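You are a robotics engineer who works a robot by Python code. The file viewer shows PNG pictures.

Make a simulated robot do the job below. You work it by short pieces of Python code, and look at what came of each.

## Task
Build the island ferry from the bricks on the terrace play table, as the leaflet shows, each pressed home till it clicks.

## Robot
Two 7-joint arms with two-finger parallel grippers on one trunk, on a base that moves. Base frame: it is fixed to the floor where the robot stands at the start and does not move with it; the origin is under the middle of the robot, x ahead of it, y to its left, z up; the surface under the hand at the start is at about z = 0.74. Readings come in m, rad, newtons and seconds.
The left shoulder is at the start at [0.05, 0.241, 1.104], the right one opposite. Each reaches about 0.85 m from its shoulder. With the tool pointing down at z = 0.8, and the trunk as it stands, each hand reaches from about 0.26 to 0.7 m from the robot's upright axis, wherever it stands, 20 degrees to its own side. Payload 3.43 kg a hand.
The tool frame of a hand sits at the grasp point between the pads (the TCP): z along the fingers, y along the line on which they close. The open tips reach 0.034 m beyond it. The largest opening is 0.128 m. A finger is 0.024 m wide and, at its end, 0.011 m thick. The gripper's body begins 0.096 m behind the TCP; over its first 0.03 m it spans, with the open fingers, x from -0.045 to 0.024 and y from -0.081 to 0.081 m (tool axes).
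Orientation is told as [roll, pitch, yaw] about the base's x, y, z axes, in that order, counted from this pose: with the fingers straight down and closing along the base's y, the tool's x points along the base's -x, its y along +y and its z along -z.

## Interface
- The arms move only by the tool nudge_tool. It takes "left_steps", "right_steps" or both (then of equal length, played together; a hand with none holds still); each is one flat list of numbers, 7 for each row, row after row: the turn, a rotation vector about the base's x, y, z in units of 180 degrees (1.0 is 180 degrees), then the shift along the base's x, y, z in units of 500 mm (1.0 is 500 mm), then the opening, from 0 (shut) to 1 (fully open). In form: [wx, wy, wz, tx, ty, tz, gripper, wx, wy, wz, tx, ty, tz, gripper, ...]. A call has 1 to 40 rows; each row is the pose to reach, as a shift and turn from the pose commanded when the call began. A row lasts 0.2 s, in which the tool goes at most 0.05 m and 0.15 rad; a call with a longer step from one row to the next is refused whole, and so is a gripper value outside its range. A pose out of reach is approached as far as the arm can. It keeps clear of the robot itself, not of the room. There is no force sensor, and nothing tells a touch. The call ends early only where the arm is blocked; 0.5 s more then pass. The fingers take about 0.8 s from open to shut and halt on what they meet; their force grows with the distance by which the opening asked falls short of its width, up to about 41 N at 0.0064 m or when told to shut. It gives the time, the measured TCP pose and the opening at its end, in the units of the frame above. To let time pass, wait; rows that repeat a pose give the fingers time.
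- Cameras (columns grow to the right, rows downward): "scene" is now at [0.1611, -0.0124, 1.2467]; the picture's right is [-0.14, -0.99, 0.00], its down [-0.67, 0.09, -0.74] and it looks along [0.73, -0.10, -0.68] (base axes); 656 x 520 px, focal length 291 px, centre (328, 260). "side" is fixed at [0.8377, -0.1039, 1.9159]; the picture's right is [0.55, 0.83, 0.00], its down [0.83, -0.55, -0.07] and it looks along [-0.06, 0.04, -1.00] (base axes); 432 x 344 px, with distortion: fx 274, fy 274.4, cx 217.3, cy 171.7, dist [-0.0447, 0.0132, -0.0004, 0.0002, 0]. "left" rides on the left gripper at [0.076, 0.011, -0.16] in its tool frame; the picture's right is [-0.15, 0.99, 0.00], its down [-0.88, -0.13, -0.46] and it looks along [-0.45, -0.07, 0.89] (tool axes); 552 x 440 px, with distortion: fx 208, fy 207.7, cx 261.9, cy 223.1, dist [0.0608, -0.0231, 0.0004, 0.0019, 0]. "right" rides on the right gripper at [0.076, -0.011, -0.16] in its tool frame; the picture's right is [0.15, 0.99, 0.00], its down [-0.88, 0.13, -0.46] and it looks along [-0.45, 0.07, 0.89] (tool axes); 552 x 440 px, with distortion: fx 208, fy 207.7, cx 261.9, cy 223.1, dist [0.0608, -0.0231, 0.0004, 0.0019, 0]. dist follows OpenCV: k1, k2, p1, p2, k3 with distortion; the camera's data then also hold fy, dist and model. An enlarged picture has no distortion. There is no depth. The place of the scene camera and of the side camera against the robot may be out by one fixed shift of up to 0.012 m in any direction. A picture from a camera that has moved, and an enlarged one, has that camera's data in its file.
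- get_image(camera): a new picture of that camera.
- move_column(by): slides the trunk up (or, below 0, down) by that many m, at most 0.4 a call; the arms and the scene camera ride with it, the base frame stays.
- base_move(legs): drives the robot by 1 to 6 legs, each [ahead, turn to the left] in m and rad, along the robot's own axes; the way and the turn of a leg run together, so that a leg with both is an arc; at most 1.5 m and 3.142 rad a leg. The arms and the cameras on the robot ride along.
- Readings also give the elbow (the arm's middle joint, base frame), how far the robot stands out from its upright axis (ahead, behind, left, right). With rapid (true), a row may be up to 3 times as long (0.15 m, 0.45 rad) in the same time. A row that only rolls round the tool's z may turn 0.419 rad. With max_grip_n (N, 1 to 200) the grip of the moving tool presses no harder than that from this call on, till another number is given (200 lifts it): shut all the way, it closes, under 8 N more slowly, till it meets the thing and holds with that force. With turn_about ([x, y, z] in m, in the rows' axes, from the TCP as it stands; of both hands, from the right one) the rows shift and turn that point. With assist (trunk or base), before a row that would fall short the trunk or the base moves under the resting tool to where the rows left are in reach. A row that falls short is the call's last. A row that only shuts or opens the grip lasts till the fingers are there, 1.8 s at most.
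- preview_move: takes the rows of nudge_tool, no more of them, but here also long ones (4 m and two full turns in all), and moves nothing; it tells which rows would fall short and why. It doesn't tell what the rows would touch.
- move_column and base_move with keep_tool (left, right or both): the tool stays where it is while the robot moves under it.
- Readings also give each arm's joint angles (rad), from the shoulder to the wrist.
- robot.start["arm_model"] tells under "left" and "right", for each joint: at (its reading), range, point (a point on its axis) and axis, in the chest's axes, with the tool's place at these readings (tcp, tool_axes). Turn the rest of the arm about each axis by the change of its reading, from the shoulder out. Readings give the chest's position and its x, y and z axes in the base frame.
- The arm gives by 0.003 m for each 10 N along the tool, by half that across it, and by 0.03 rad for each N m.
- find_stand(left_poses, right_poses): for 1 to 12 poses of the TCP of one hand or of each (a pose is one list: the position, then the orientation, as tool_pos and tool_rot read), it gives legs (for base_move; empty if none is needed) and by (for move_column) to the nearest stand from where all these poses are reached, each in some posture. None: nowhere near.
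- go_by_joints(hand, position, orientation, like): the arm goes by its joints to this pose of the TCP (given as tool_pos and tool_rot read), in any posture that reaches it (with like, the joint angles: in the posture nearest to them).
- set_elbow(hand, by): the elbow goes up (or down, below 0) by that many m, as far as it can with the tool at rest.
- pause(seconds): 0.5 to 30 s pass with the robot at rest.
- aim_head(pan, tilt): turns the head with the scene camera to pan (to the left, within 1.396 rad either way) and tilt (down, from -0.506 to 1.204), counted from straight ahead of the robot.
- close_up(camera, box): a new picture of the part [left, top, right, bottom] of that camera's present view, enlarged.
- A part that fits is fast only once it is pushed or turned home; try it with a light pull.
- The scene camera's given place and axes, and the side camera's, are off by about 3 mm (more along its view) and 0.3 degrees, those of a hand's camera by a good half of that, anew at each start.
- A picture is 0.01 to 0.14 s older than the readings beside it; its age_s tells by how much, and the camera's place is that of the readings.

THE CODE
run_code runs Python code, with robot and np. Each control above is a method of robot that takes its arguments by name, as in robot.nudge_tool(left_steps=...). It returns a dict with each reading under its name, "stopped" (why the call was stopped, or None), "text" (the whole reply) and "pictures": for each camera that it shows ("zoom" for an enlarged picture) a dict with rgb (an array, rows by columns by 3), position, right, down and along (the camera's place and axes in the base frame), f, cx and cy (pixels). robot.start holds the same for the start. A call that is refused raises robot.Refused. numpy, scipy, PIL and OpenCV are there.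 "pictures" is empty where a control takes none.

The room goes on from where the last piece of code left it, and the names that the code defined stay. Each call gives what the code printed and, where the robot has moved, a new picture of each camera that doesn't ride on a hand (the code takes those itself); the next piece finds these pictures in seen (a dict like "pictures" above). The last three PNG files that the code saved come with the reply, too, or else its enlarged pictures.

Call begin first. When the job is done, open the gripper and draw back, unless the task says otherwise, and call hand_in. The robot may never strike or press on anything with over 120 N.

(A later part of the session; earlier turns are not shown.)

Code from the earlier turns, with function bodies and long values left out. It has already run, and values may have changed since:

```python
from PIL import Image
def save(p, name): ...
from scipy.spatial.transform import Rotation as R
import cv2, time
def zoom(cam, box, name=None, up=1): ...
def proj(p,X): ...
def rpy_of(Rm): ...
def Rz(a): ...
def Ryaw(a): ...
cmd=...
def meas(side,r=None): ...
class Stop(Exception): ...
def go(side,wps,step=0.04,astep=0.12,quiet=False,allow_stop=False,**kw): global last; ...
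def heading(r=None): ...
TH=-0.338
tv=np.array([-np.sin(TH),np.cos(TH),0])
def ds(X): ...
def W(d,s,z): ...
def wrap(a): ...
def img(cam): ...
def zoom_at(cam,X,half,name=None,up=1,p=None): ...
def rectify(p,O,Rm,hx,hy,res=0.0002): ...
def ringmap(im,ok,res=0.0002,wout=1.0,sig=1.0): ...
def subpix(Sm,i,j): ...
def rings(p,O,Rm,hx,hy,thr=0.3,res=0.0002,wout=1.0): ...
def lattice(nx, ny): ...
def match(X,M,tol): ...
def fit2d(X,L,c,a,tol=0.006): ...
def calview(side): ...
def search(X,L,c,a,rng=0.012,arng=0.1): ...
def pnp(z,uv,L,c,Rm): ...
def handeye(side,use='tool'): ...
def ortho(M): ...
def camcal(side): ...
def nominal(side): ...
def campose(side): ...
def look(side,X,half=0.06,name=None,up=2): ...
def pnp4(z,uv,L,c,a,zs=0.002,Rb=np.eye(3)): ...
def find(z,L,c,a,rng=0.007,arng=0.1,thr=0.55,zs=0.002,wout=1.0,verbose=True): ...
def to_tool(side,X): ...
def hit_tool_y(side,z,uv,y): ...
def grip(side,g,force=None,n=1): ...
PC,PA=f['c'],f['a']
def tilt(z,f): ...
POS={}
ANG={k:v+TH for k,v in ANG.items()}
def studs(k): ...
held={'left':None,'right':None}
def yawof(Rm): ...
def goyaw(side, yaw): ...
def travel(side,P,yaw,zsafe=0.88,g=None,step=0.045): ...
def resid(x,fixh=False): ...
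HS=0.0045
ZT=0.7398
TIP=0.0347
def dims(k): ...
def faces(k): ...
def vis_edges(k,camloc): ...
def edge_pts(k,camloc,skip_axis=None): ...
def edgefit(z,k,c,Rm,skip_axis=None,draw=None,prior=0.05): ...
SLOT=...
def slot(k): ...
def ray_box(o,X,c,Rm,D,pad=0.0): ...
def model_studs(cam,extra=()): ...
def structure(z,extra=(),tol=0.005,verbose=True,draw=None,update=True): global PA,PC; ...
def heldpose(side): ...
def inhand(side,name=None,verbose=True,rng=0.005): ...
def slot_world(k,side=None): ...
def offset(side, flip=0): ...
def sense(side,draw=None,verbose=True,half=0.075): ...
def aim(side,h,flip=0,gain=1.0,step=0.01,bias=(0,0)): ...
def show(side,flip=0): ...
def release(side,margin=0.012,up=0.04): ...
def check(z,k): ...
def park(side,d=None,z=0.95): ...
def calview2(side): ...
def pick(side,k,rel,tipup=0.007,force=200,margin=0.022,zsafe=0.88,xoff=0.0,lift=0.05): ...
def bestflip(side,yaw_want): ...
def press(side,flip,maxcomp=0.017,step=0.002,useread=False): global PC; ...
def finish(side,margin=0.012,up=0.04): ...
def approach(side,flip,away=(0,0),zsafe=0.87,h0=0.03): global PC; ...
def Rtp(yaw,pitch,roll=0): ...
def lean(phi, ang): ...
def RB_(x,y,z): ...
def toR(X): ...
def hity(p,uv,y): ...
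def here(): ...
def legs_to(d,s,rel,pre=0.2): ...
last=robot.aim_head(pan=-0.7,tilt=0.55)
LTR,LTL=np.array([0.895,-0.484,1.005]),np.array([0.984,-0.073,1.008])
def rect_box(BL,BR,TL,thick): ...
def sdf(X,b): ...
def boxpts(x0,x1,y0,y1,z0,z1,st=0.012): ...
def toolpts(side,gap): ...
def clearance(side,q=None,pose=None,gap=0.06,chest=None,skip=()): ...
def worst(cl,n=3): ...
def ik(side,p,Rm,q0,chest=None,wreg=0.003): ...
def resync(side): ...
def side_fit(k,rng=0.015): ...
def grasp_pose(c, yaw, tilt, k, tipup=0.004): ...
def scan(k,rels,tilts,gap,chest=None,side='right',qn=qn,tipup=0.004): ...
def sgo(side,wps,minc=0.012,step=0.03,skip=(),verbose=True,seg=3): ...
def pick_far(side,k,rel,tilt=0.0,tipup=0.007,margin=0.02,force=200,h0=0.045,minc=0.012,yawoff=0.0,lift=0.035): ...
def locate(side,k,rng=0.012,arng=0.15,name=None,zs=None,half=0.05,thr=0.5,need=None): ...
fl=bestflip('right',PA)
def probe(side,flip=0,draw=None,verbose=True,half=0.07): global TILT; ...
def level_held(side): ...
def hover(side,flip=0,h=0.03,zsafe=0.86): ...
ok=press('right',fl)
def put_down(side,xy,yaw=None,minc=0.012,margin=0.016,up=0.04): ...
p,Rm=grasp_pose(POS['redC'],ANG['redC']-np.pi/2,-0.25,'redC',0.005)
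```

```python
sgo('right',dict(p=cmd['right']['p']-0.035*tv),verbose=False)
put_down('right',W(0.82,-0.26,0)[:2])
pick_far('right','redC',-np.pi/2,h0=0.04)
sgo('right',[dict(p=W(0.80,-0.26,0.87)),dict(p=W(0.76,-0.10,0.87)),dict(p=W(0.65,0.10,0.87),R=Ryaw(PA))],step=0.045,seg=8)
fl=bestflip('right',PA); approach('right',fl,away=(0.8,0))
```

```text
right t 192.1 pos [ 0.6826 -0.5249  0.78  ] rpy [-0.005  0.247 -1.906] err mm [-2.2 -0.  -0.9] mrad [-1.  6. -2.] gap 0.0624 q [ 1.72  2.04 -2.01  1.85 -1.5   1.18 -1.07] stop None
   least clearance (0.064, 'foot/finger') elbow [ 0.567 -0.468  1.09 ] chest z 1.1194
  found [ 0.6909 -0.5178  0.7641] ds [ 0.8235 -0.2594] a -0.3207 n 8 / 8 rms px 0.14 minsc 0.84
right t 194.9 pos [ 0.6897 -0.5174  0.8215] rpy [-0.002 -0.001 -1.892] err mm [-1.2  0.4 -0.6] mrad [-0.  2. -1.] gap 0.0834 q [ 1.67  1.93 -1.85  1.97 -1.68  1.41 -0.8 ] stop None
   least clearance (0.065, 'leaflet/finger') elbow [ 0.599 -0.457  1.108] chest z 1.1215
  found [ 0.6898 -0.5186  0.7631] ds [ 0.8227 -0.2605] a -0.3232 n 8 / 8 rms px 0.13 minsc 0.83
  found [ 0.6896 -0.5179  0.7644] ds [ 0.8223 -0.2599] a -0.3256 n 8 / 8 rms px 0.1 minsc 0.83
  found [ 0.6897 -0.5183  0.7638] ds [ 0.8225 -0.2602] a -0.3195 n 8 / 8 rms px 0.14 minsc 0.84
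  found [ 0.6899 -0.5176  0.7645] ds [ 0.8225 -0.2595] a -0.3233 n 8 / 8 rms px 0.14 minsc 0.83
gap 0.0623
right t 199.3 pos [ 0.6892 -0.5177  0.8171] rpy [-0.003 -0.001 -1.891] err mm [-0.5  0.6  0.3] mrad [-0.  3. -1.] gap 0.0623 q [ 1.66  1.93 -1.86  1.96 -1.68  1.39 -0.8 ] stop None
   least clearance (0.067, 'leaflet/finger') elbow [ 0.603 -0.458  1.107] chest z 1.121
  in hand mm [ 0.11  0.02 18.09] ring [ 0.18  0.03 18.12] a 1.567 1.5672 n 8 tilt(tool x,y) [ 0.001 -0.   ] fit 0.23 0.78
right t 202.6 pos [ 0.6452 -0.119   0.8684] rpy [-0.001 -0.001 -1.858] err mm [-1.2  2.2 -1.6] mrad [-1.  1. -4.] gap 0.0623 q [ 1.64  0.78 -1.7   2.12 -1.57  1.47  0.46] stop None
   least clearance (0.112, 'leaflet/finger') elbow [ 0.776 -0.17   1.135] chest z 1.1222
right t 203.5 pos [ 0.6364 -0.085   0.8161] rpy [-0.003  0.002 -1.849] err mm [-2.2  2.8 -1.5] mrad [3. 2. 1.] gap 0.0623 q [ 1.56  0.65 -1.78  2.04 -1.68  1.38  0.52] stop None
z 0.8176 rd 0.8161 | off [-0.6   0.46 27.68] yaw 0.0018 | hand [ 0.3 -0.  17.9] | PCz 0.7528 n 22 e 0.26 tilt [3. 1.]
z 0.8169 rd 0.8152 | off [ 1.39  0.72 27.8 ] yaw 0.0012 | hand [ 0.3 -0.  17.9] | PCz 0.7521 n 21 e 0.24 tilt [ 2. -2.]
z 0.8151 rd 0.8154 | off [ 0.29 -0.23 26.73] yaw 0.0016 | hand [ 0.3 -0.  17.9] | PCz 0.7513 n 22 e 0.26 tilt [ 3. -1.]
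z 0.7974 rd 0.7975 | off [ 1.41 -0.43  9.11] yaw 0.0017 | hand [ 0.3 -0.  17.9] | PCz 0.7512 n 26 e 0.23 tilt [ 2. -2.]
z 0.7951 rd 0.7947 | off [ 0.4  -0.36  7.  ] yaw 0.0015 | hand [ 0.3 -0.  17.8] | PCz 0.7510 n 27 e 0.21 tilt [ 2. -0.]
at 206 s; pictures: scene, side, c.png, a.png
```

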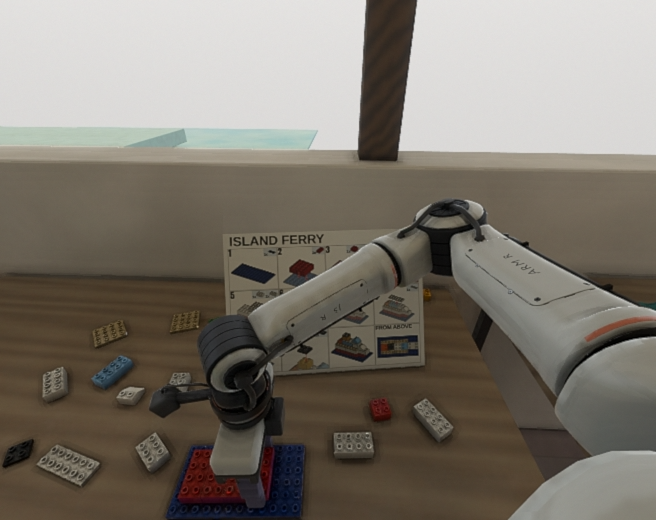

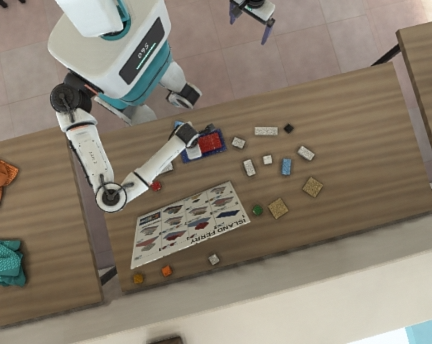

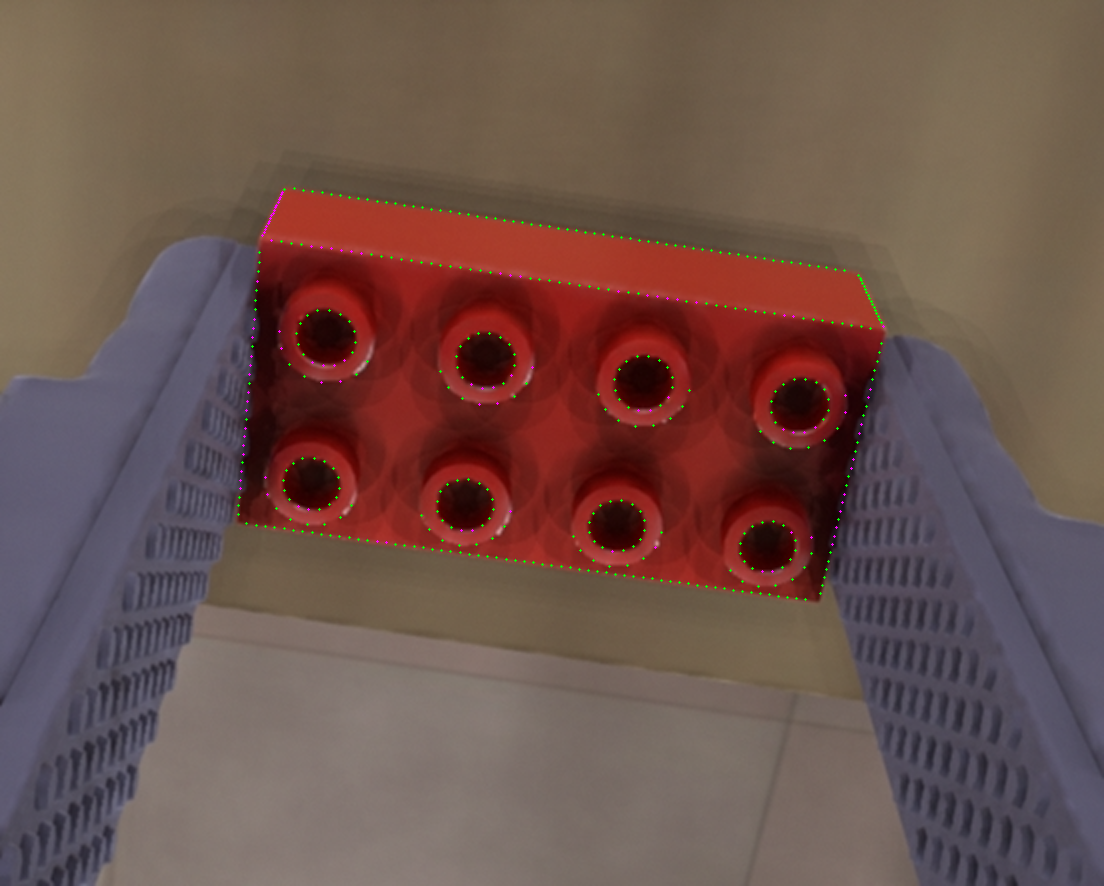

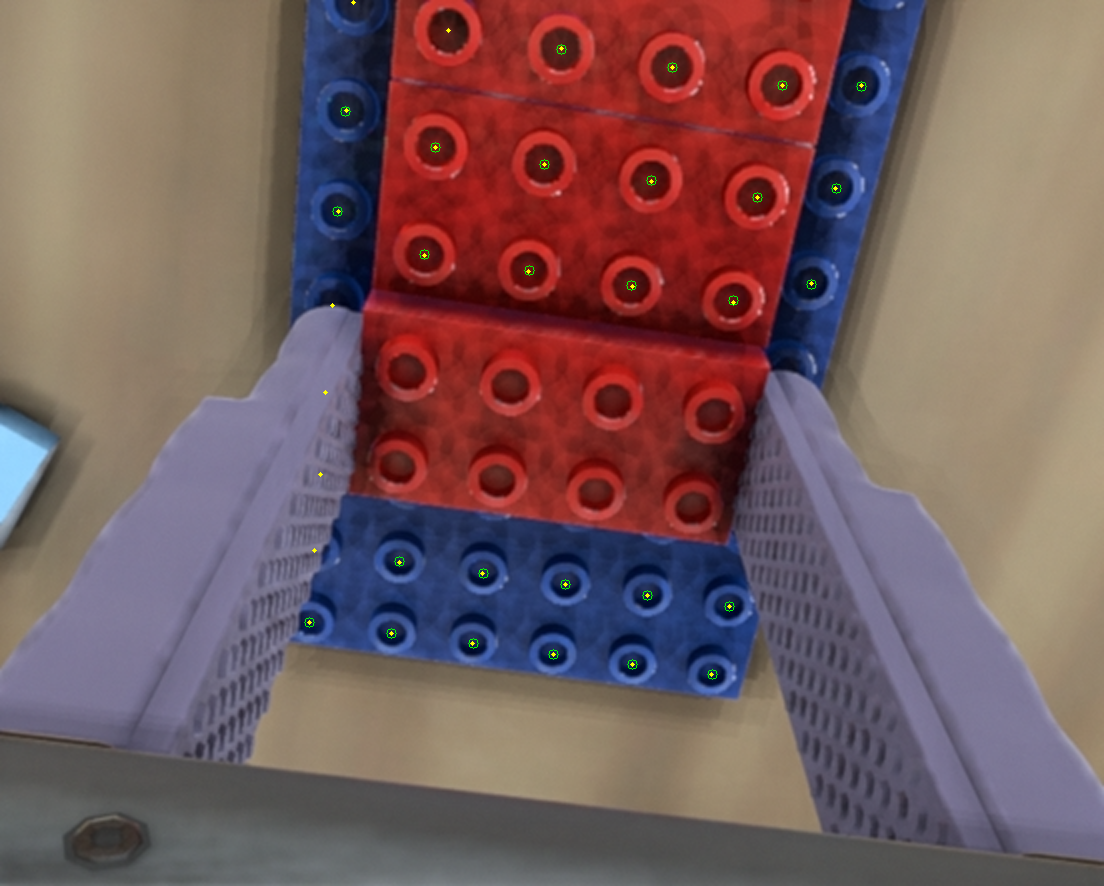

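```python
ok=press('right',fl)
assert ok
finish('right')
pick('right','red22',-np.pi/2,zsafe=0.86)
fl=bestflip('right',PA); approach('right',fl,away=(0.8,0))
```

```text
z 0.7913 rd 0.7913 | off [0.51 0.27 3.46] yaw 0.0013 | hand [ 0.4 -0.  17.8] | PCz 0.7508 n 26 e 0.23 tilt [2. 0.]
z 0.7893 rd 0.7908 | off [ 0.18 -0.03  2.85] yaw -0.0006 | hand [ 0.4 -0.  17.8] | PCz 0.7494 n 26 e 0.22 tilt [ 1. -1.]
z 0.7873 rd 0.7909 | off [ 0.17 -0.04  2.75] yaw -0.0007 | hand [ 0.4 -0.  17.8] | PCz 0.7475 n 26 e 0.20 tilt [ 1. -0.]
z 0.7853 rd 0.7906 | off [ 0.16 -0.04  2.55] yaw -0.0008 | hand [ 0.4 -0.  17.8] | PCz 0.7457 n 26 e 0.19 tilt [ 1. -1.]
z 0.7833 rd 0.7904 | off [ 0.15 -0.03  2.3 ] yaw -0.0006 | hand [ 0.4 -0.  17.8] | PCz 0.7440 n 26 e 0.19 tilt [ 2. -1.]
z 0.7813 rd 0.7899 | off [ 0.09 -0.03  2.35] yaw -0.0008 | hand [ 0.4 -0.  17.7] | PCz 0.7420 n 25 e 0.18 tilt [ 2. -1.]
z 0.7793 rd 0.7874 | off [ 0.14 -0.03 -0.55] yaw -0.0007 | hand [ 0.4 -0.  17.7] | PCz 0.7429 n 27 e 0.22 tilt [ 2. -0.]
clicked True comp mm 8.2
z 0.7869 rd 0.7874 | off [ 0.11 -0.01 -0.48] yaw -0.0002 | hand [ 0.4 -0.1 17.7] | PCz 0.7505 n 27 e 0.21 tilt [ 2. -1.]
  struct shift mm [-0.59  0.75  0.07] da -0.0014 n 35 / 35 / 60 e 0.19
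check redC [-0.07 -0.07 -0.12] yaw -0.0 n 8
right t 214.5 pos [ 0.6806 -0.3103  0.8296] rpy [-0.001 -0.002 -1.695] err mm [-2.   0.1  1.1] mrad [-2.  1. -3.] gap 0.0532 q [ 1.54  1.44 -1.76  2.23 -1.71  1.4  -0.24] stop None
  found [ 0.6844 -0.312   0.7634] ds [ 0.7491 -0.0674] a -0.1187 n 4 / 4 rms px 0.09 minsc 0.85
  found [ 0.6842 -0.3118  0.7633] ds [ 0.7488 -0.0673] a -0.1148 n 4 / 4 rms px 0.09 minsc 0.82
  found [ 0.6846 -0.3109  0.764 ] ds [ 0.749  -0.0663] a -0.1208 n 4 / 4 rms px 0.12 minsc 0.83
  found [ 0.6848 -0.3112  0.7631] ds [ 0.7492 -0.0665] a -0.1191 n 4 / 4 rms px 0.06 minsc 0.84
  found [ 0.6845 -0.3124  0.7634] ds [ 0.7494 -0.0678] a -0.1163 n 4 / 4 rms px 0.13 minsc 0.83
  in hand mm [ 0.35 -0.96 16.73] ring [ 0.04 -0.83 17.75] a 1.5656 1.5675 n 4 tilt(tool x,y) [0.009 0.003] fit 0.33 0.63
gap 0.0305
right t 219.5 pos [ 0.6837 -0.3118  0.8312] rpy [-0.001 -0.003 -1.688] err mm [-0.9  0.4 -0.2] mrad [-3.  1. -1.] gap 0.0305 q [ 1.52  1.44 -1.72  2.22 -1.7   1.42 -0.26] stop None
  in hand mm [-0.5   0.03 18.7 ] ring [ 0.01  0.03 17.74] a 1.5645 1.567 n 4 tilt(tool x,y) [0.001 0.   ] fit 0.17 0.76
right t 221.8 pos [ 0.6286 -0.1136  0.8182] rpy [-0.002  0.002 -1.853] err mm [ 0.1  3.5 -0. ] mrad [ 2.  1. -1.] gap 0.0305 q [ 1.53  0.74 -1.78  2.13 -1.72  1.39  0.52] stop None
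z 0.8182 rd 0.8182 | off [-3.   -0.04 29.42] yaw -0.0007 | hand [-0.1  0.  18.2] | PCz 0.7514 n 19 e 0.23 tilt [ 3. -2.]
z 0.8158 rd 0.8153 | off [ 0.87 -1.27 27.93] yaw -0.0006 | hand [-0.  -0.  17.9] | PCz 0.7507 n 19 e 0.21 tilt [ 2. -4.]
z 0.8139 rd 0.8132 | off [ 0.83 -0.22 25.73] yaw -0.0007 | hand [ 0.  -0.  17.8] | PCz 0.7512 n 19 e 0.24 tilt [ 3. -3.]
z 0.7971 rd 0.7971 | off [ 2.02 -0.26  8.86] yaw 0.0008 | hand [ 0.1 -0.  17.7] | PCz 0.7514 n 19 e 0.21 tilt [ 1. -1.]
z 0.7951 rd 0.7942 | off [ 0.64 -0.25  7.04] yaw 0.0002 | hand [ 0.1 -0.  17.7] | PCz 0.7511 n 19 e 0.22 tilt [ 3. -3.]
at 224 s; pictures: scene, side, c.png, a.png
```

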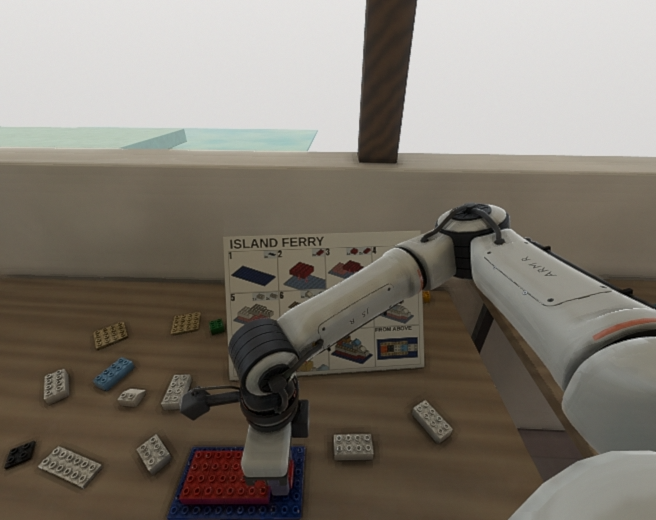

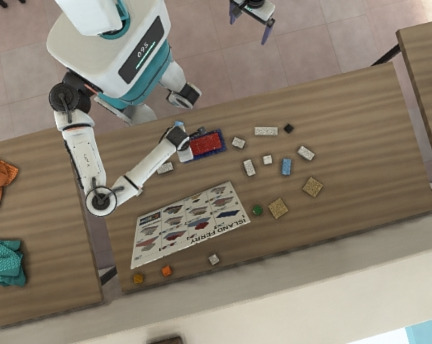

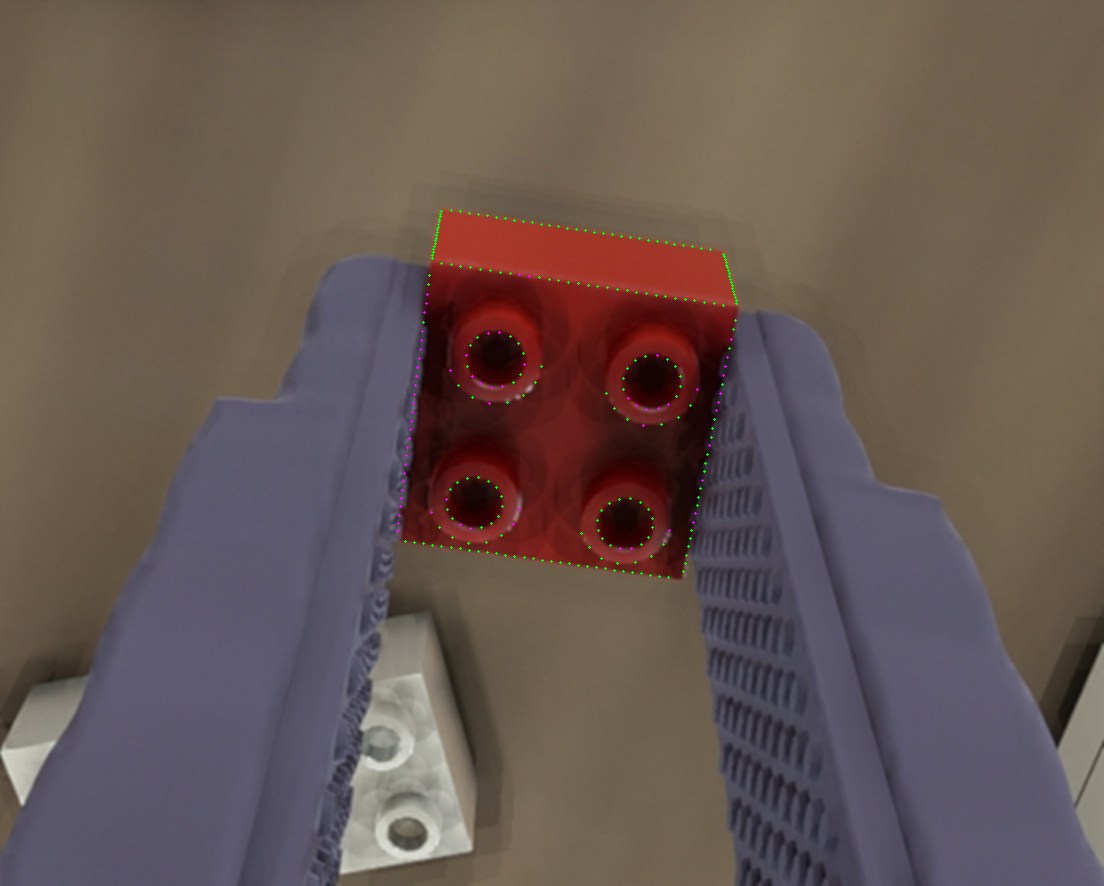

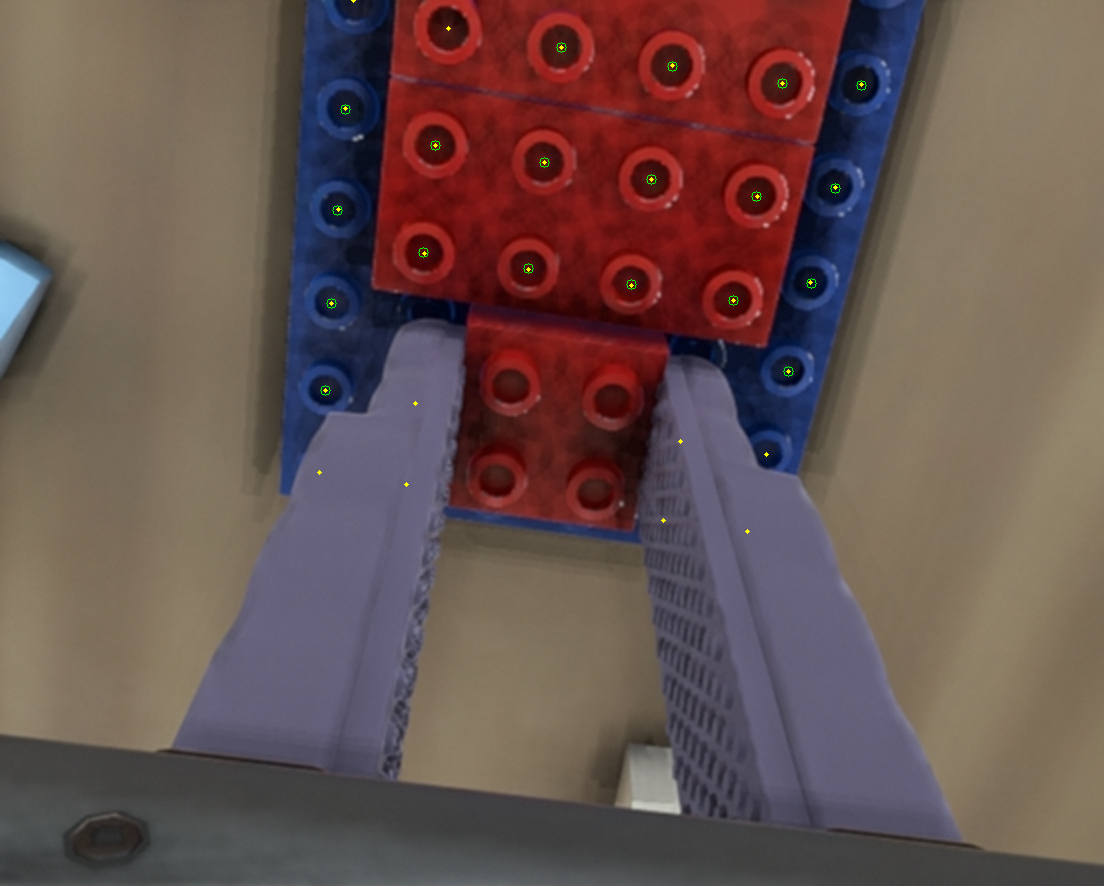

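```python
ok=press('right',fl)
assert ok
finish('right')
qn=np.array([1.6,1.3,-1.96,0.85,-1.33,1.32,-2.5])
print(ds(POS['yellow']),ANG['yellow']-TH,ds(POS['oslope']),ANG['oslope']-TH,last['chest position'])
scan('yellow',[0,0.15],[0.2,0.3,0.4,0.5],0.05,qn=qn); scan('yellow',[np.pi,np.pi+0.15],[-0.3,-0.4,-0.5],0.05,qn=qn)
scan('oslope',[np.pi],[0,0.1,0.2],0.05,qn=qn)
```

```text
z 0.7912 rd 0.7922 | off [ 1.2  -0.13  3.8 ] yaw 0.0004 | hand [ 0.   0.  17.7] | PCz 0.7505 n 19 e 0.20 tilt [ 1. -3.]
z 0.7892 rd 0.7921 | off [ 1.22 -0.16  3.75] yaw -0.0003 | hand [ 0.   0.  17.7] | PCz 0.7486 n 19 e 0.22 tilt [-1. -4.]
z 0.7872 rd 0.7921 | off [ 1.24 -0.14  3.76] yaw 0.0002 | hand [ 0.   0.  17.7] | PCz 0.7465 n 19 e 0.25 tilt [-1. -6.]
z 0.7852 rd 0.7921 | off [ 1.25 -0.13  3.76] yaw 0.0009 | hand [ 0.   0.  17.8] | PCz 0.7445 n 19 e 0.28 tilt [-1. -7.]
z 0.7832 rd 0.7921 | off [ 1.18 -0.15  3.86] yaw 0.0013 | hand [ 0.1 -0.  17.6] | PCz 0.7425 n 19 e 0.28 tilt [-1. -8.]
z 0.7812 rd 0.7921 | off [ 1.26 -0.1   3.81] yaw 0.0024 | hand [ 0.  -0.  17.7] | PCz 0.7405 n 19 e 0.31 tilt [-2. -9.]
z 0.7792 rd 0.7920 | off [ 1.27 -0.1   3.79] yaw 0.0032 | hand [ 0.  -0.  17.8] | PCz 0.7385 n 19 e 0.35 tilt [ -2. -10.]
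z 0.7772 rd 0.7920 | off [ 1.3  -0.07  3.73] yaw 0.0037 | hand [ 0.  -0.  17.8] | PCz 0.7365 n 18 e 0.38 tilt [ -2. -12.]
z 0.7752 rd 0.7920 | off [ 1.29 -0.04  3.83] yaw 0.0050 | hand [ 0.  -0.  17.8] | PCz 0.7344 n 18 e 0.46 tilt [ -2. -15.]
z 0.7732 rd 0.7871 | off [ 0.18  0.03 -0.51] yaw 0.0018 | hand [ 0.1 -0.  17.5] | PCz 0.7371 n 19 e 0.30 tilt [-3. -6.]
clicked True comp mm 14.1
z 0.7868 rd 0.7869 | off [ 0.03  0.   -0.16] yaw 0.0015 | hand [ 0.2 -0.1 17.3] | PCz 0.7505 n 19 e 0.27 tilt [-2. -7.]
  struct shift mm [-0.22  0.02 -0.61] da 0.0002 n 22 / 22 / 62 e 0.17
check red22 [-0.14 -0.01 -0.04] yaw 0.0017 n 4
[ 1.1043 -0.231   0.7635] -0.10181603531232442 [ 1.103  -0.1068  0.7635] 3.4159640089779906 [0.2417, -0.1179, 1.1242]
yellow 0 0.2 [ 1.42  1.07 -1.89  0.55 -1.28  1.08 -2.83] err 0.0 [('leaflet/fore', 0.011), ('leaflet/wrist', 0.023), ('wall/body', 0.029)]
yellow 0 0.3 [ 1.49  1.2  -1.95  0.84 -1.43  0.94 -2.64] err 0.0 [('leaflet/fore', 0.004), ('leaflet/wrist', 0.011), ('leaflet/cam', 0.028)]
yellow 0 0.4 [ 1.53  1.28 -2.    1.03 -1.6   0.84 -2.45] err 0.0 [('leaflet/fore', -0.002), ('leaflet/wrist', 0.005), ('leaflet/cam', 0.026)]
yellow 0 0.5 [ 1.54  1.35 -2.03  1.18 -1.8   0.76 -2.26] err 0.0 [('leaflet/fore', -0.003), ('leaflet/wrist', 0.002), ('leaflet/cam', 0.023)]
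yellow 0.15 0.2 [ 1.29  1.11 -1.58  0.61 -1.47  1.12 -2.95] err 0.003 [('leaflet/fore', 0.016), ('leaflet/wrist', 0.026), ('wall/body', 0.036)]
yellow 0.15 0.3 [ 1.47  1.22 -1.93  0.83 -1.38  0.93 -2.84] err 0.0 [('leaflet/fore', 0.015), ('leaflet/wrist', 0.022), ('wall/finger', 0.042)]
yellow 0.15 0.4 [ 1.51  1.31 -1.98  1.02 -1.52  0.8  -2.68] err 0.0 [('leaflet/fore', 0.014), ('leaflet/wrist', 0.021), ('leaflet/body', 0.032)]
yellow 0.15 0.5 [ 1.53  1.38 -2.01  1.17 -1.7   0.69 -2.5 ] err 0.0 [('leaflet/fore', 0.016), ('leaflet/wrist', 0.02), ('leaflet/body', 0.022)]
yellow 3.14 -0.3 [ 1.5   1.19 -1.98  0.84 -1.41  0.94  0.5 ] err 0.0 [('leaflet/fore', 0.004), ('wall/cam', 0.007), ('leaflet/wrist', 0.011)]
yellow 3.14 -0.4 [ 1.53  1.28 -2.01  1.03 -1.6   0.84  0.69] err 0.0 [('leaflet/fore', -0.002), ('leaflet/wrist', 0.005), ('wall/cam', 0.027)]
yellow 3.14 -0.5 [ 1.57  1.34 -2.06  1.18 -1.8   0.75  0.89] err 0.0 [('leaflet/fore', -0.003), ('leaflet/wrist', 0.002), ('leaflet/body', 0.019)]
yellow 3.29 -0.3 [ 1.49  1.21 -1.96  0.83 -1.36  0.92  0.3 ] err 0.0 [('wall/cam', 0.01), ('leaflet/fore', 0.015), ('leaflet/wrist', 0.022)]
yellow 3.29 -0.4 [ 1.52  1.31 -1.99  1.02 -1.51  0.8   0.46] err 0.0 [('leaflet/fore', 0.014), ('leaflet/body', 0.021), ('leaflet/wrist', 0.021)]
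yellow 3.29 -0.5 [ 1.54  1.38 -2.03  1.17 -1.7   0.69  0.64] err 0.0 [('leaflet/body', 0.012), ('leaflet/fore', 0.015), ('leaflet/wrist', 0.019)]
oslope 3.14 0 [ 1.39  0.65 -2.52  0.08 -0.51  1.26  2.95] err 0.026 [('leaflet/fore', -0.037), ('ribs/fore', -0.011), ('ribs/body', -0.01)]
oslope 3.14 0.1 [ 1.39  0.66 -2.52  0.08 -0.49  1.22  2.95] err 0.01 [('leaflet/fore', -0.038), ('ribs/fore', -0.009), ('ribs/body', -0.007)]
oslope 3.14 0.2 [ 1.35  0.95 -1.6   0.65 -1.53  1.12 -2.95] err 0.006 [('leaflet/fore', -0.042), ('ribs/body', -0.018), ('ribs/fore', -0.014)]
at 232 s; pictures: scene, side, a.png
```

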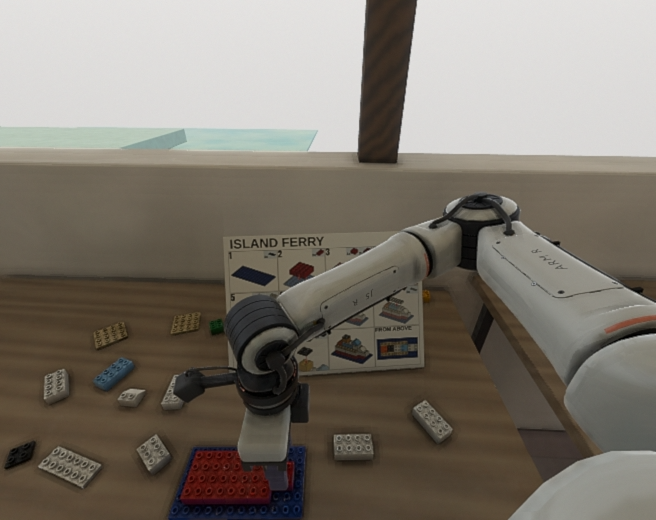

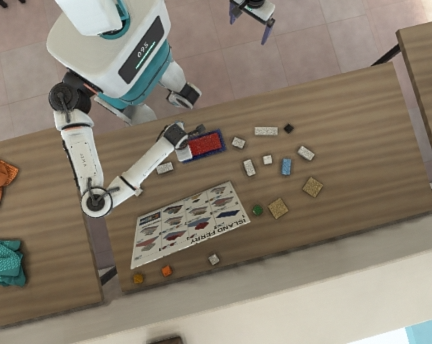

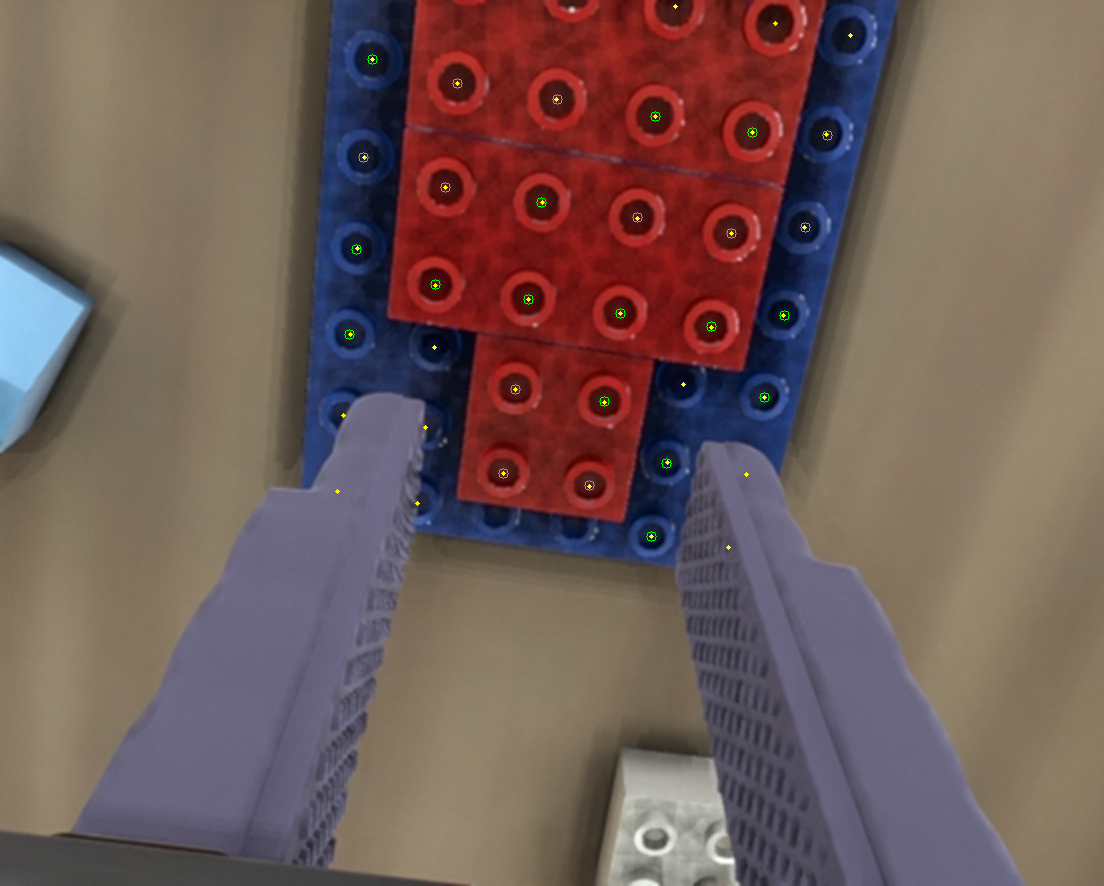

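```python
def press(side,flip,maxcomp=0.017,step=0.002):
    global PC
    z0=PC[2]; d,da=offset(side,flip); clicked=False; tries=0
    go(side,dict(p=cmd[side]['p']-[0,0,max(0.001,d[2]-0.0032)]),step=0.0015,quiet=True); d,da,ring=probe(side,flip)
    while True:
        comp=z0-PC[2]; hgt=d[2]
        if hgt<0.0008: clicked=True; break
        if (np.abs(d[:2]).max()>0.0006 or abs(da)>0.012) and comp<0.004 and tries<6:
            tries+=1; print('  off centre: correcting'); 
            aim(side,hgt+max(0,comp-0.0003),flip,0.7); PC[2]+=max(0,comp-0.0003); d,da,ring=probe(side,flip); continue
        if np.abs(d[:2]).max()>0.0008 and comp>=0.004: print('rides on the studs'); break
        if comp>maxcomp: break
        go(side,dict(p=cmd[side]['p']-[0,0,step]),quiet=True); PC[2]-=step*0.8
        d,da,ring=probe(side,flip,draw='a.png')
    print('clicked',clicked,'comp mm',round(comp*1000,1))
    if clicked:
        go(side,dict(p=cmd[side]['p']-[0,0,0.001]),quiet=True); PC[2]-=0.001
    go(side,dict(p=cmd[side]['p']+[0,0,z0-PC[2]-0.0005]),step=0.005,quiet=True); PC[2]=z0-0.0005; probe(side,flip)
    return clicked
# leaflet corners again, from enlarged pictures of two cameras
zs1=zoom('side',[116,250,152,279],'a.png'); Cs=img('scene'); uv=proj(Cs,LTR)[0]; print(uv)
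def gpose(k,rel,tilt,roll,gap,tipup=0.003):
    Rm=Ryaw(ANG[k]+rel)@R.from_euler('y',-tilt).as_matrix()@R.from_euler('x',roll).as_matrix()
    low=min((Rm@np.array([x,y,TIP]))[2] for x in (-.012,.012) for y in (-gap/2-0.009,gap/2+0.009)); zt=ZT+tipup-low
    cen=POS[k]-(Rz(ANG[k])@np.array([0.003,0,0]) if 'slope' in k else 0)
    p=np.array([cen[0],cen[1],0])-Rm[:,2]*0.024; p[2]=zt
    return p,Rm
def explore(side,k,base_rel,N,q0,gap=0.048,chest=None,yo=(-0.4,0.4),ti=(0,1.1),ro=(-0.35,0.35),sgn=1,seed=0):
    rng=np.random.default_rng(seed); out=[]
    for i in range(N):
        a,t,r_=rng.uniform(*yo),rng.uniform(*ti),rng.uniform(*ro)
        p,Rm=gpose(k,base_rel+a,sgn*t,r_,gap); c0=min(clearance(side,None,(p,Rm),gap).values())
        if c0<0.008: continue
        q,e=ik(side,p,Rm,q0,chest)
        if e>0.002: continue
        cl=worst(clearance(side,q,gap=gap,chest=chest),2); out.append((cl[0][1],round(a,2),round(t,2),round(r_,2),cl,q.round(2)))
    out.sort(key=lambda o:-o[0]); return out
t0=time.time()
for o in explore('right','yellow',0,150,qn,ro=(-0.2,0.2),ti=(0.15,0.7))[:8]: print('Y',o)
for o in explore('right','oslope',np.pi,900,qn,yo=(0,0.8),ti=(0.3,1.25),ro=(-0.45,0.45))[:12]: print('O',o)
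print(time.time()-t0)
```

```text
[420.2404 231.3788]
Y (0.038, -0.02, 0.29, -0.14, [('leaflet/fore', 0.038), ('wall/finger', 0.039)], array([ 1.45,  1.24, -1.9 ,  0.8 , -1.25,  0.91, -2.8 ]))
Y (0.035, -0.08, 0.26, -0.16, [('wall/body', 0.035), ('wall/finger', 0.037)], array([ 1.43,  1.22, -1.88,  0.74, -1.2 ,  0.94, -2.8 ]))
Y (0.035, 0.05, 0.29, -0.1, [('leaflet/fore', 0.035), ('wall/finger', 0.041)], array([ 1.44,  1.23, -1.9 ,  0.78, -1.26,  0.92, -2.86]))
Y (0.032, 0.02, 0.38, -0.18, [('leaflet/body', 0.032), ('wall/finger', 0.04)], array([ 1.46,  1.34, -1.92,  0.95, -1.27,  0.76, -2.81]))
Y (0.031, -0.16, 0.38, -0.19, [('leaflet/fore', 0.031), ('leaflet/cam', 0.034)], array([ 1.5 ,  1.34, -1.96,  1.01, -1.42,  0.76, -2.49]))
Y (0.031, 0.14, 0.35, -0.07, [('leaflet/fore', 0.031), ('leaflet/body', 0.036)], array([ 1.47,  1.27, -1.93,  0.89, -1.33,  0.85, -2.87]))
Y (0.028, -0.06, 0.47, -0.15, [('leaflet/fore', 0.028), ('leaflet/body', 0.03)], array([ 1.51,  1.38, -1.99,  1.12, -1.57,  0.67, -2.45]))
Y (0.027, 0.11, 0.42, -0.13, [('leaflet/body', 0.027), ('wall/finger', 0.039)], array([ 1.47,  1.35, -1.94,  1.  , -1.33,  0.73, -2.83]))
O (0.017, 0.34, 0.86, -0.34, [('wall/body', 0.017), ('wall/finger', 0.018)], array([ 1.48,  1.13, -2.52,  0.75, -2.62, -0.77, -1.59]))
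O (0.016, 0.45, 0.91, -0.27, [('wall/body', 0.016), ('wall/finger', 0.017)], array([ 1.43,  1.12, -2.52,  0.7 , -2.52, -0.82, -1.73]))
O (0.016, 0.43, 0.95, -0.31, [('wall/body', 0.016), ('wall/finger', 0.017)], array([ 1.38,  1.1 , -2.52,  0.65, -2.43, -0.88, -1.77]))
O (0.015, 0.8, 1.04, -0.01, [('table/cam', 0.015), ('wall/finger', 0.016)], array([ 1.27,  1.06, -2.51,  0.56, -2.27, -0.97, -2.05]))
O (0.014, 0.69, 1.02, -0.14, [('wall/body', 0.014), ('wall/finger', 0.016)], array([ 1.23,  1.03, -2.52,  0.46, -2.29, -1.04, -1.92]))
O (0.014, 0.74, 1.03, -0.1, [('wall/body', 0.014), ('wall/finger', 0.016)], array([ 1.2 ,  1.01, -2.52,  0.42, -2.28, -1.06, -1.93]))
O (0.014, 0.37, 0.98, -0.29, [('leaflet/body', 0.014), ('wall/finger', 0.017)], array([ 1.45,  1.16, -2.52,  0.82, -2.38, -0.73, -1.88]))
O (0.013, 0.66, 0.86, -0.02, [('leaflet/body', 0.013), ('wall/finger', 0.017)], array([ 1.57,  1.17, -2.52,  0.88, -2.73, -0.59, -1.75]))
O (0.013, 0.48, 0.99, -0.32, [('wall/body', 0.013), ('wall/finger', 0.017)], array([ 1.26,  1.04, -2.52,  0.49, -2.33, -1.02, -1.79]))
O (0.013, 0.69, 1.03, -0.15, [('wall/body', 0.013), ('wall/finger', 0.016)], array([ 1.17,  1.  , -2.52,  0.37, -2.26, -1.09, -1.89]))
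O (0.013, 0.48, 0.95, -0.18, [('leaflet/body', 0.013), ('wall/finger', 0.017)], array([ 1.49,  1.17, -2.52,  0.85, -2.46, -0.68, -1.87]))
O (0.012, 0.61, 0.88, -0.16, [('wall/body', 0.012), ('wall/finger', 0.016)], array([ 1.43,  1.1 , -2.52,  0.66, -2.61, -0.84, -1.73]))
15.425573110580444
at 232 s; pictures: a.png
```

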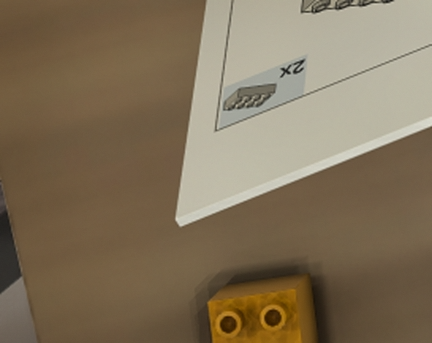

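```python
def toolpts(side,gap):
    sg=-1 if side=='right' else 1; h=gap/2
    key=(side,round(gap,3))
    if key in _TP: return _TP[key]
    F=np.vstack([boxpts(-.012,.012,h,h+.011,0,.034),boxpts(-.012,.012,-h-.011,-h,0,.034),boxpts(-.013,.013,h,h+.021,-.096,0),boxpts(-.013,.013,-h-.021,-h,-.096,0)])
    Bd=np.vstack([boxpts(-.025,.025,-max(.080,h+.021),max(.080,h+.021),-.122,-.094),boxpts(-.026,.026,-.073,.073,-.165,-.122),boxpts(-.056,-.024,-.024,.024,-.175,-.11)])
    Cm=boxpts(.04,.105,sg*.011-.025,sg*.011+.025,-.20,-.14)
    _TP[key]=(F,Bd,Cm); return _TP[key]
_TP={}
p,Rm=gpose('yellow',0.03,0.3,-0.12,0.05)
sgo('right',[dict(p=W(0.65,0.10,0.87)),dict(p=W(0.76,-0.10,0.87),R=Ryaw(TH-1.0)),dict(p=W(0.85,-0.30,0.85),R=Ryaw(TH-0.4),g=0.42),dict(p=W(1.03,-0.30,0.82),R=Rm)],step=0.045,seg=5)
pY=img('right'); Image.fromarray(pY['rgb']).resize((1104,880),Image.LANCZOS).save('a.png')
locate('right','yellow',name='b.png',need=False)
```

```text
right t 240.7 pos [ 0.868  -0.625   0.8199] rpy [ 0.119 -0.298 -0.41 ] err mm [-4.2 -0.4 -0.1] mrad [-0.  2. -0.] gap 0.0532 q [ 1.55  1.63 -1.82  1.25 -1.5   1.   -2.74] stop None
   least clearance (0.06, 'leaflet/body') elbow [ 0.68  -0.407  1.118] chest z 1.1243
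Traceback (most recent call last):
  File "code51", line 14, in <module>
    locate('right','yellow',name='b.png',need=False)
    ~~~~~~^^^^^^^^^^^^^^^^^^^^^^^^^^^^^^^^^^^^^^^^^^
  File "code42", line 12, in locate
    if bad: save(z,'fail.png'); raise Stop('not found '+k)
                                ^^^^^^^^^^^^^^^^^^^^^^^^^^
Stop: not found yellow
at 241 s; pictures: scene, side, a.png, b.png, fail.png
```

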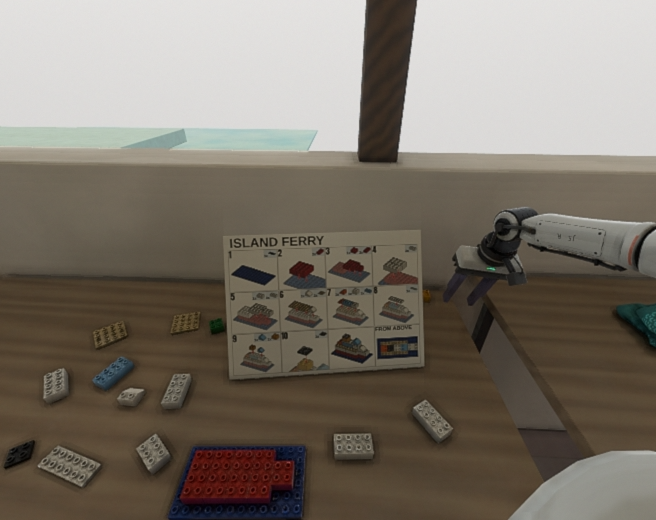

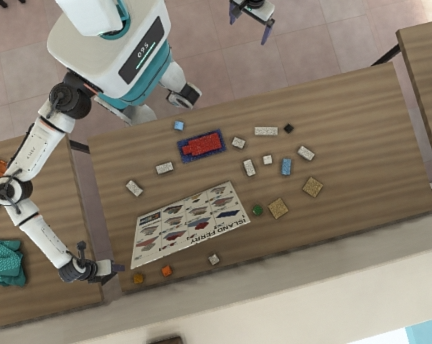

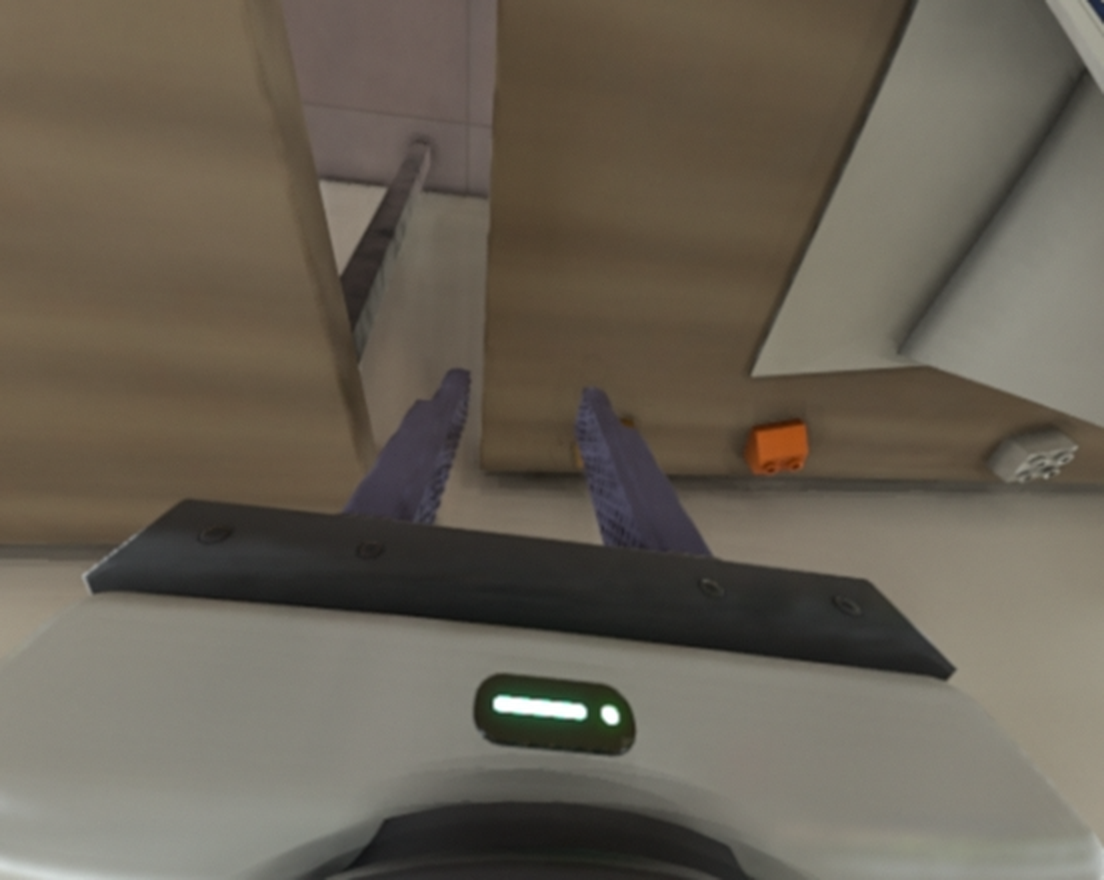

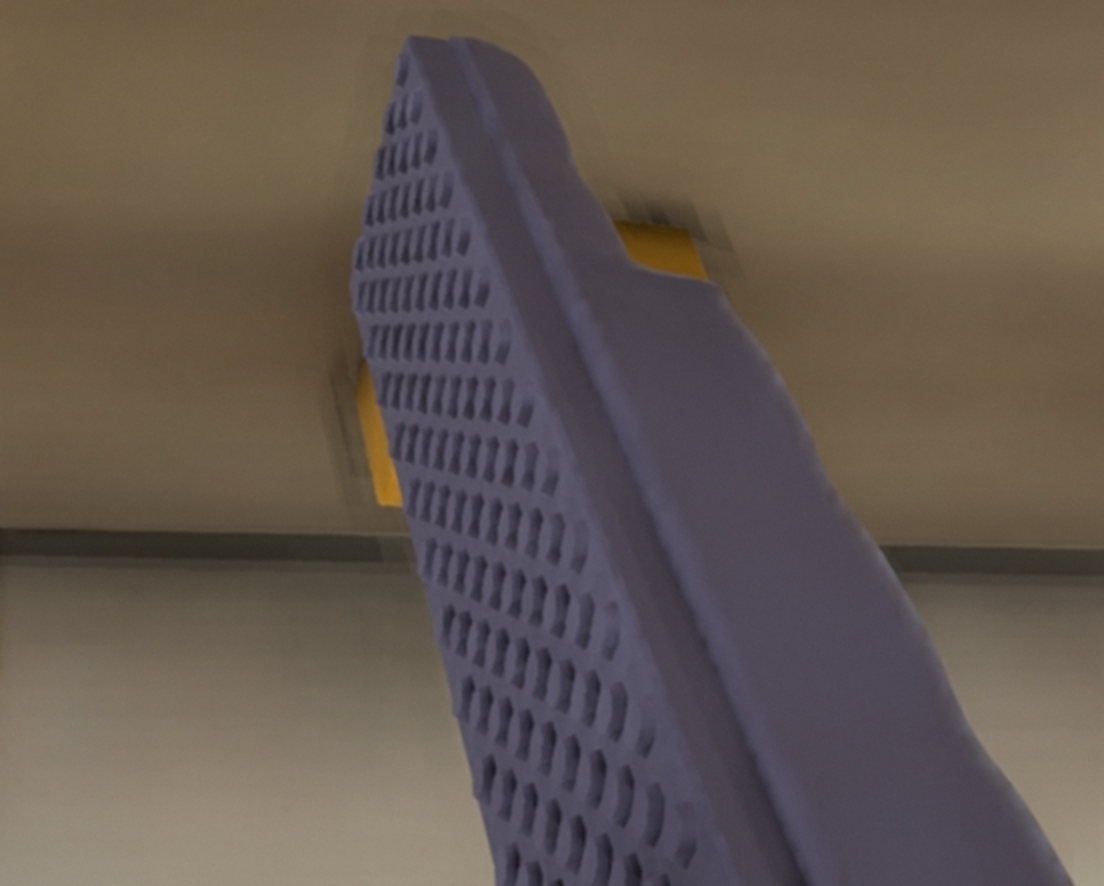

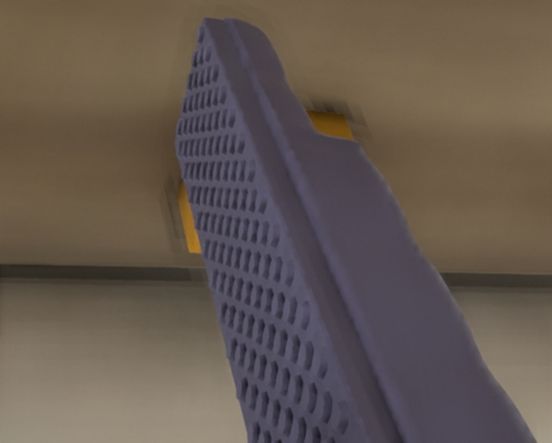

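```python
def gen_pick(side,k,rel,tilt,roll,gap=0.05,h0=0.03,minc=0.012,back_=0.0,skip=(),force=200):
    def gp(h):
        p,Rm=gpose(k,rel,tilt,roll,gap); p[2]+=np.clip(POS[k][2]-(ZT+dims(k)[2]+HS),-0.002,0.002)
        return dict(p=p+[0,0,h]-Rm[:,2]*back_*h/h0,R=Rm,g=gap/0.128)
    sgo(side,gp(h0),minc,skip=skip); locate(side,k)
    sgo(side,gp(h0*0.6),minc,step=0.02,verbose=False,skip=skip); locate(side,k,0.005,0.08)
    sgo(side,gp(0.003),minc,step=0.01,verbose=False,skip=skip); locate(side,k,0.005,0.08)
    sgo(side,gp(0.0),minc,skip=skip); locate(side,k,0.005,0.08,name='b.png')
    c=cmd[side]; Rt=c['R'].T@Rz(ANG[k]); ax=np.argmax(np.abs(Rt[1,:2])); v=Rt[:,ax]*np.sign(Rt[1,ax])
    Q=R.align_vectors([[0,1,0]],[v])[0].as_matrix(); ct=to_tool(side,POS[k])[0]; mid=ct-Rt[:,2]*0.014; mid[1]=0
    held[side]=dict(k=k,c=mid+Q@Rt[:,2]*0.014,a=0,w=dims(k)[ax],Rt=Q@Rt)
    grip(side,0.0,force); print('gap',last[side+'_finger_gap'])
def level_tool(side):
    cw,Rw=heldpose(side); Q=R.align_vectors([[0,0,1]],[Rw[:,2]])[0].as_matrix(); return Q@cmd[side]['R']
gen_pick('right','yellow',0.03,0.3,-0.12)
sgo('right',dict(p=cmd['right']['p']+[0,0,0.015]),step=0.008)
look('right',heldpose('right')[0],0.05,'a.png');
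```

```text
right t 242.5 pos [ 0.9554 -0.5826  0.8146] rpy [ 0.122 -0.298 -0.41 ] err mm [-2.2  1.3  1.5] mrad [3. 1. 0.] gap 0.0504 q [ 1.48  1.29 -1.81  0.86 -1.36  0.98 -2.8 ] stop None
   least clearance (0.025, 'leaflet/body') elbow [ 0.741 -0.324  1.114] chest z 1.1266
  found [ 0.9643 -0.5847  0.7634] ds [ 1.1036 -0.2319] a -0.4411 n 4 / 4 rms px 0.12 minsc 0.77
  found [ 0.9647 -0.5849  0.7632] ds [ 1.1041 -0.2319] a -0.4406 n 4 / 4 rms px 0.14 minsc 0.74
  found [ 0.9647 -0.5842  0.7628] ds [ 1.1038 -0.2312] a -0.4432 n 4 / 4 rms px 0.22 minsc 0.73
right t 244.4 pos [ 0.9554 -0.5835  0.7828] rpy [ 0.122 -0.3   -0.41 ] err mm [-1.7  0.5  0.4] mrad [ 2. -1.  4.] gap 0.0504 q [ 1.39  1.25 -1.81  0.81 -1.3   0.91 -2.83] stop None
   least clearance (0.037, 'leaflet/fore') elbow [ 0.744 -0.312  1.101] chest z 1.1266
  found [ 0.9643 -0.5846  0.7629] ds [ 1.1036 -0.2317] a -0.4474 n 4 / 4 rms px 0.23 minsc 0.73
gap 0.0312
right t 246.2 pos [ 0.9552 -0.5839  0.7984] rpy [ 0.12  -0.3   -0.417] err mm [-1.9  0.1  1. ] mrad [ 0.  0. -4.] gap 0.0308 q [ 1.43  1.27 -1.8   0.84 -1.34  0.95 -2.8 ] stop None
   least clearance (0.033, 'leaflet/body') elbow [ 0.744 -0.318  1.106] chest z 1.1266
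at 246 s; pictures: scene, side, b.png, a.png
```

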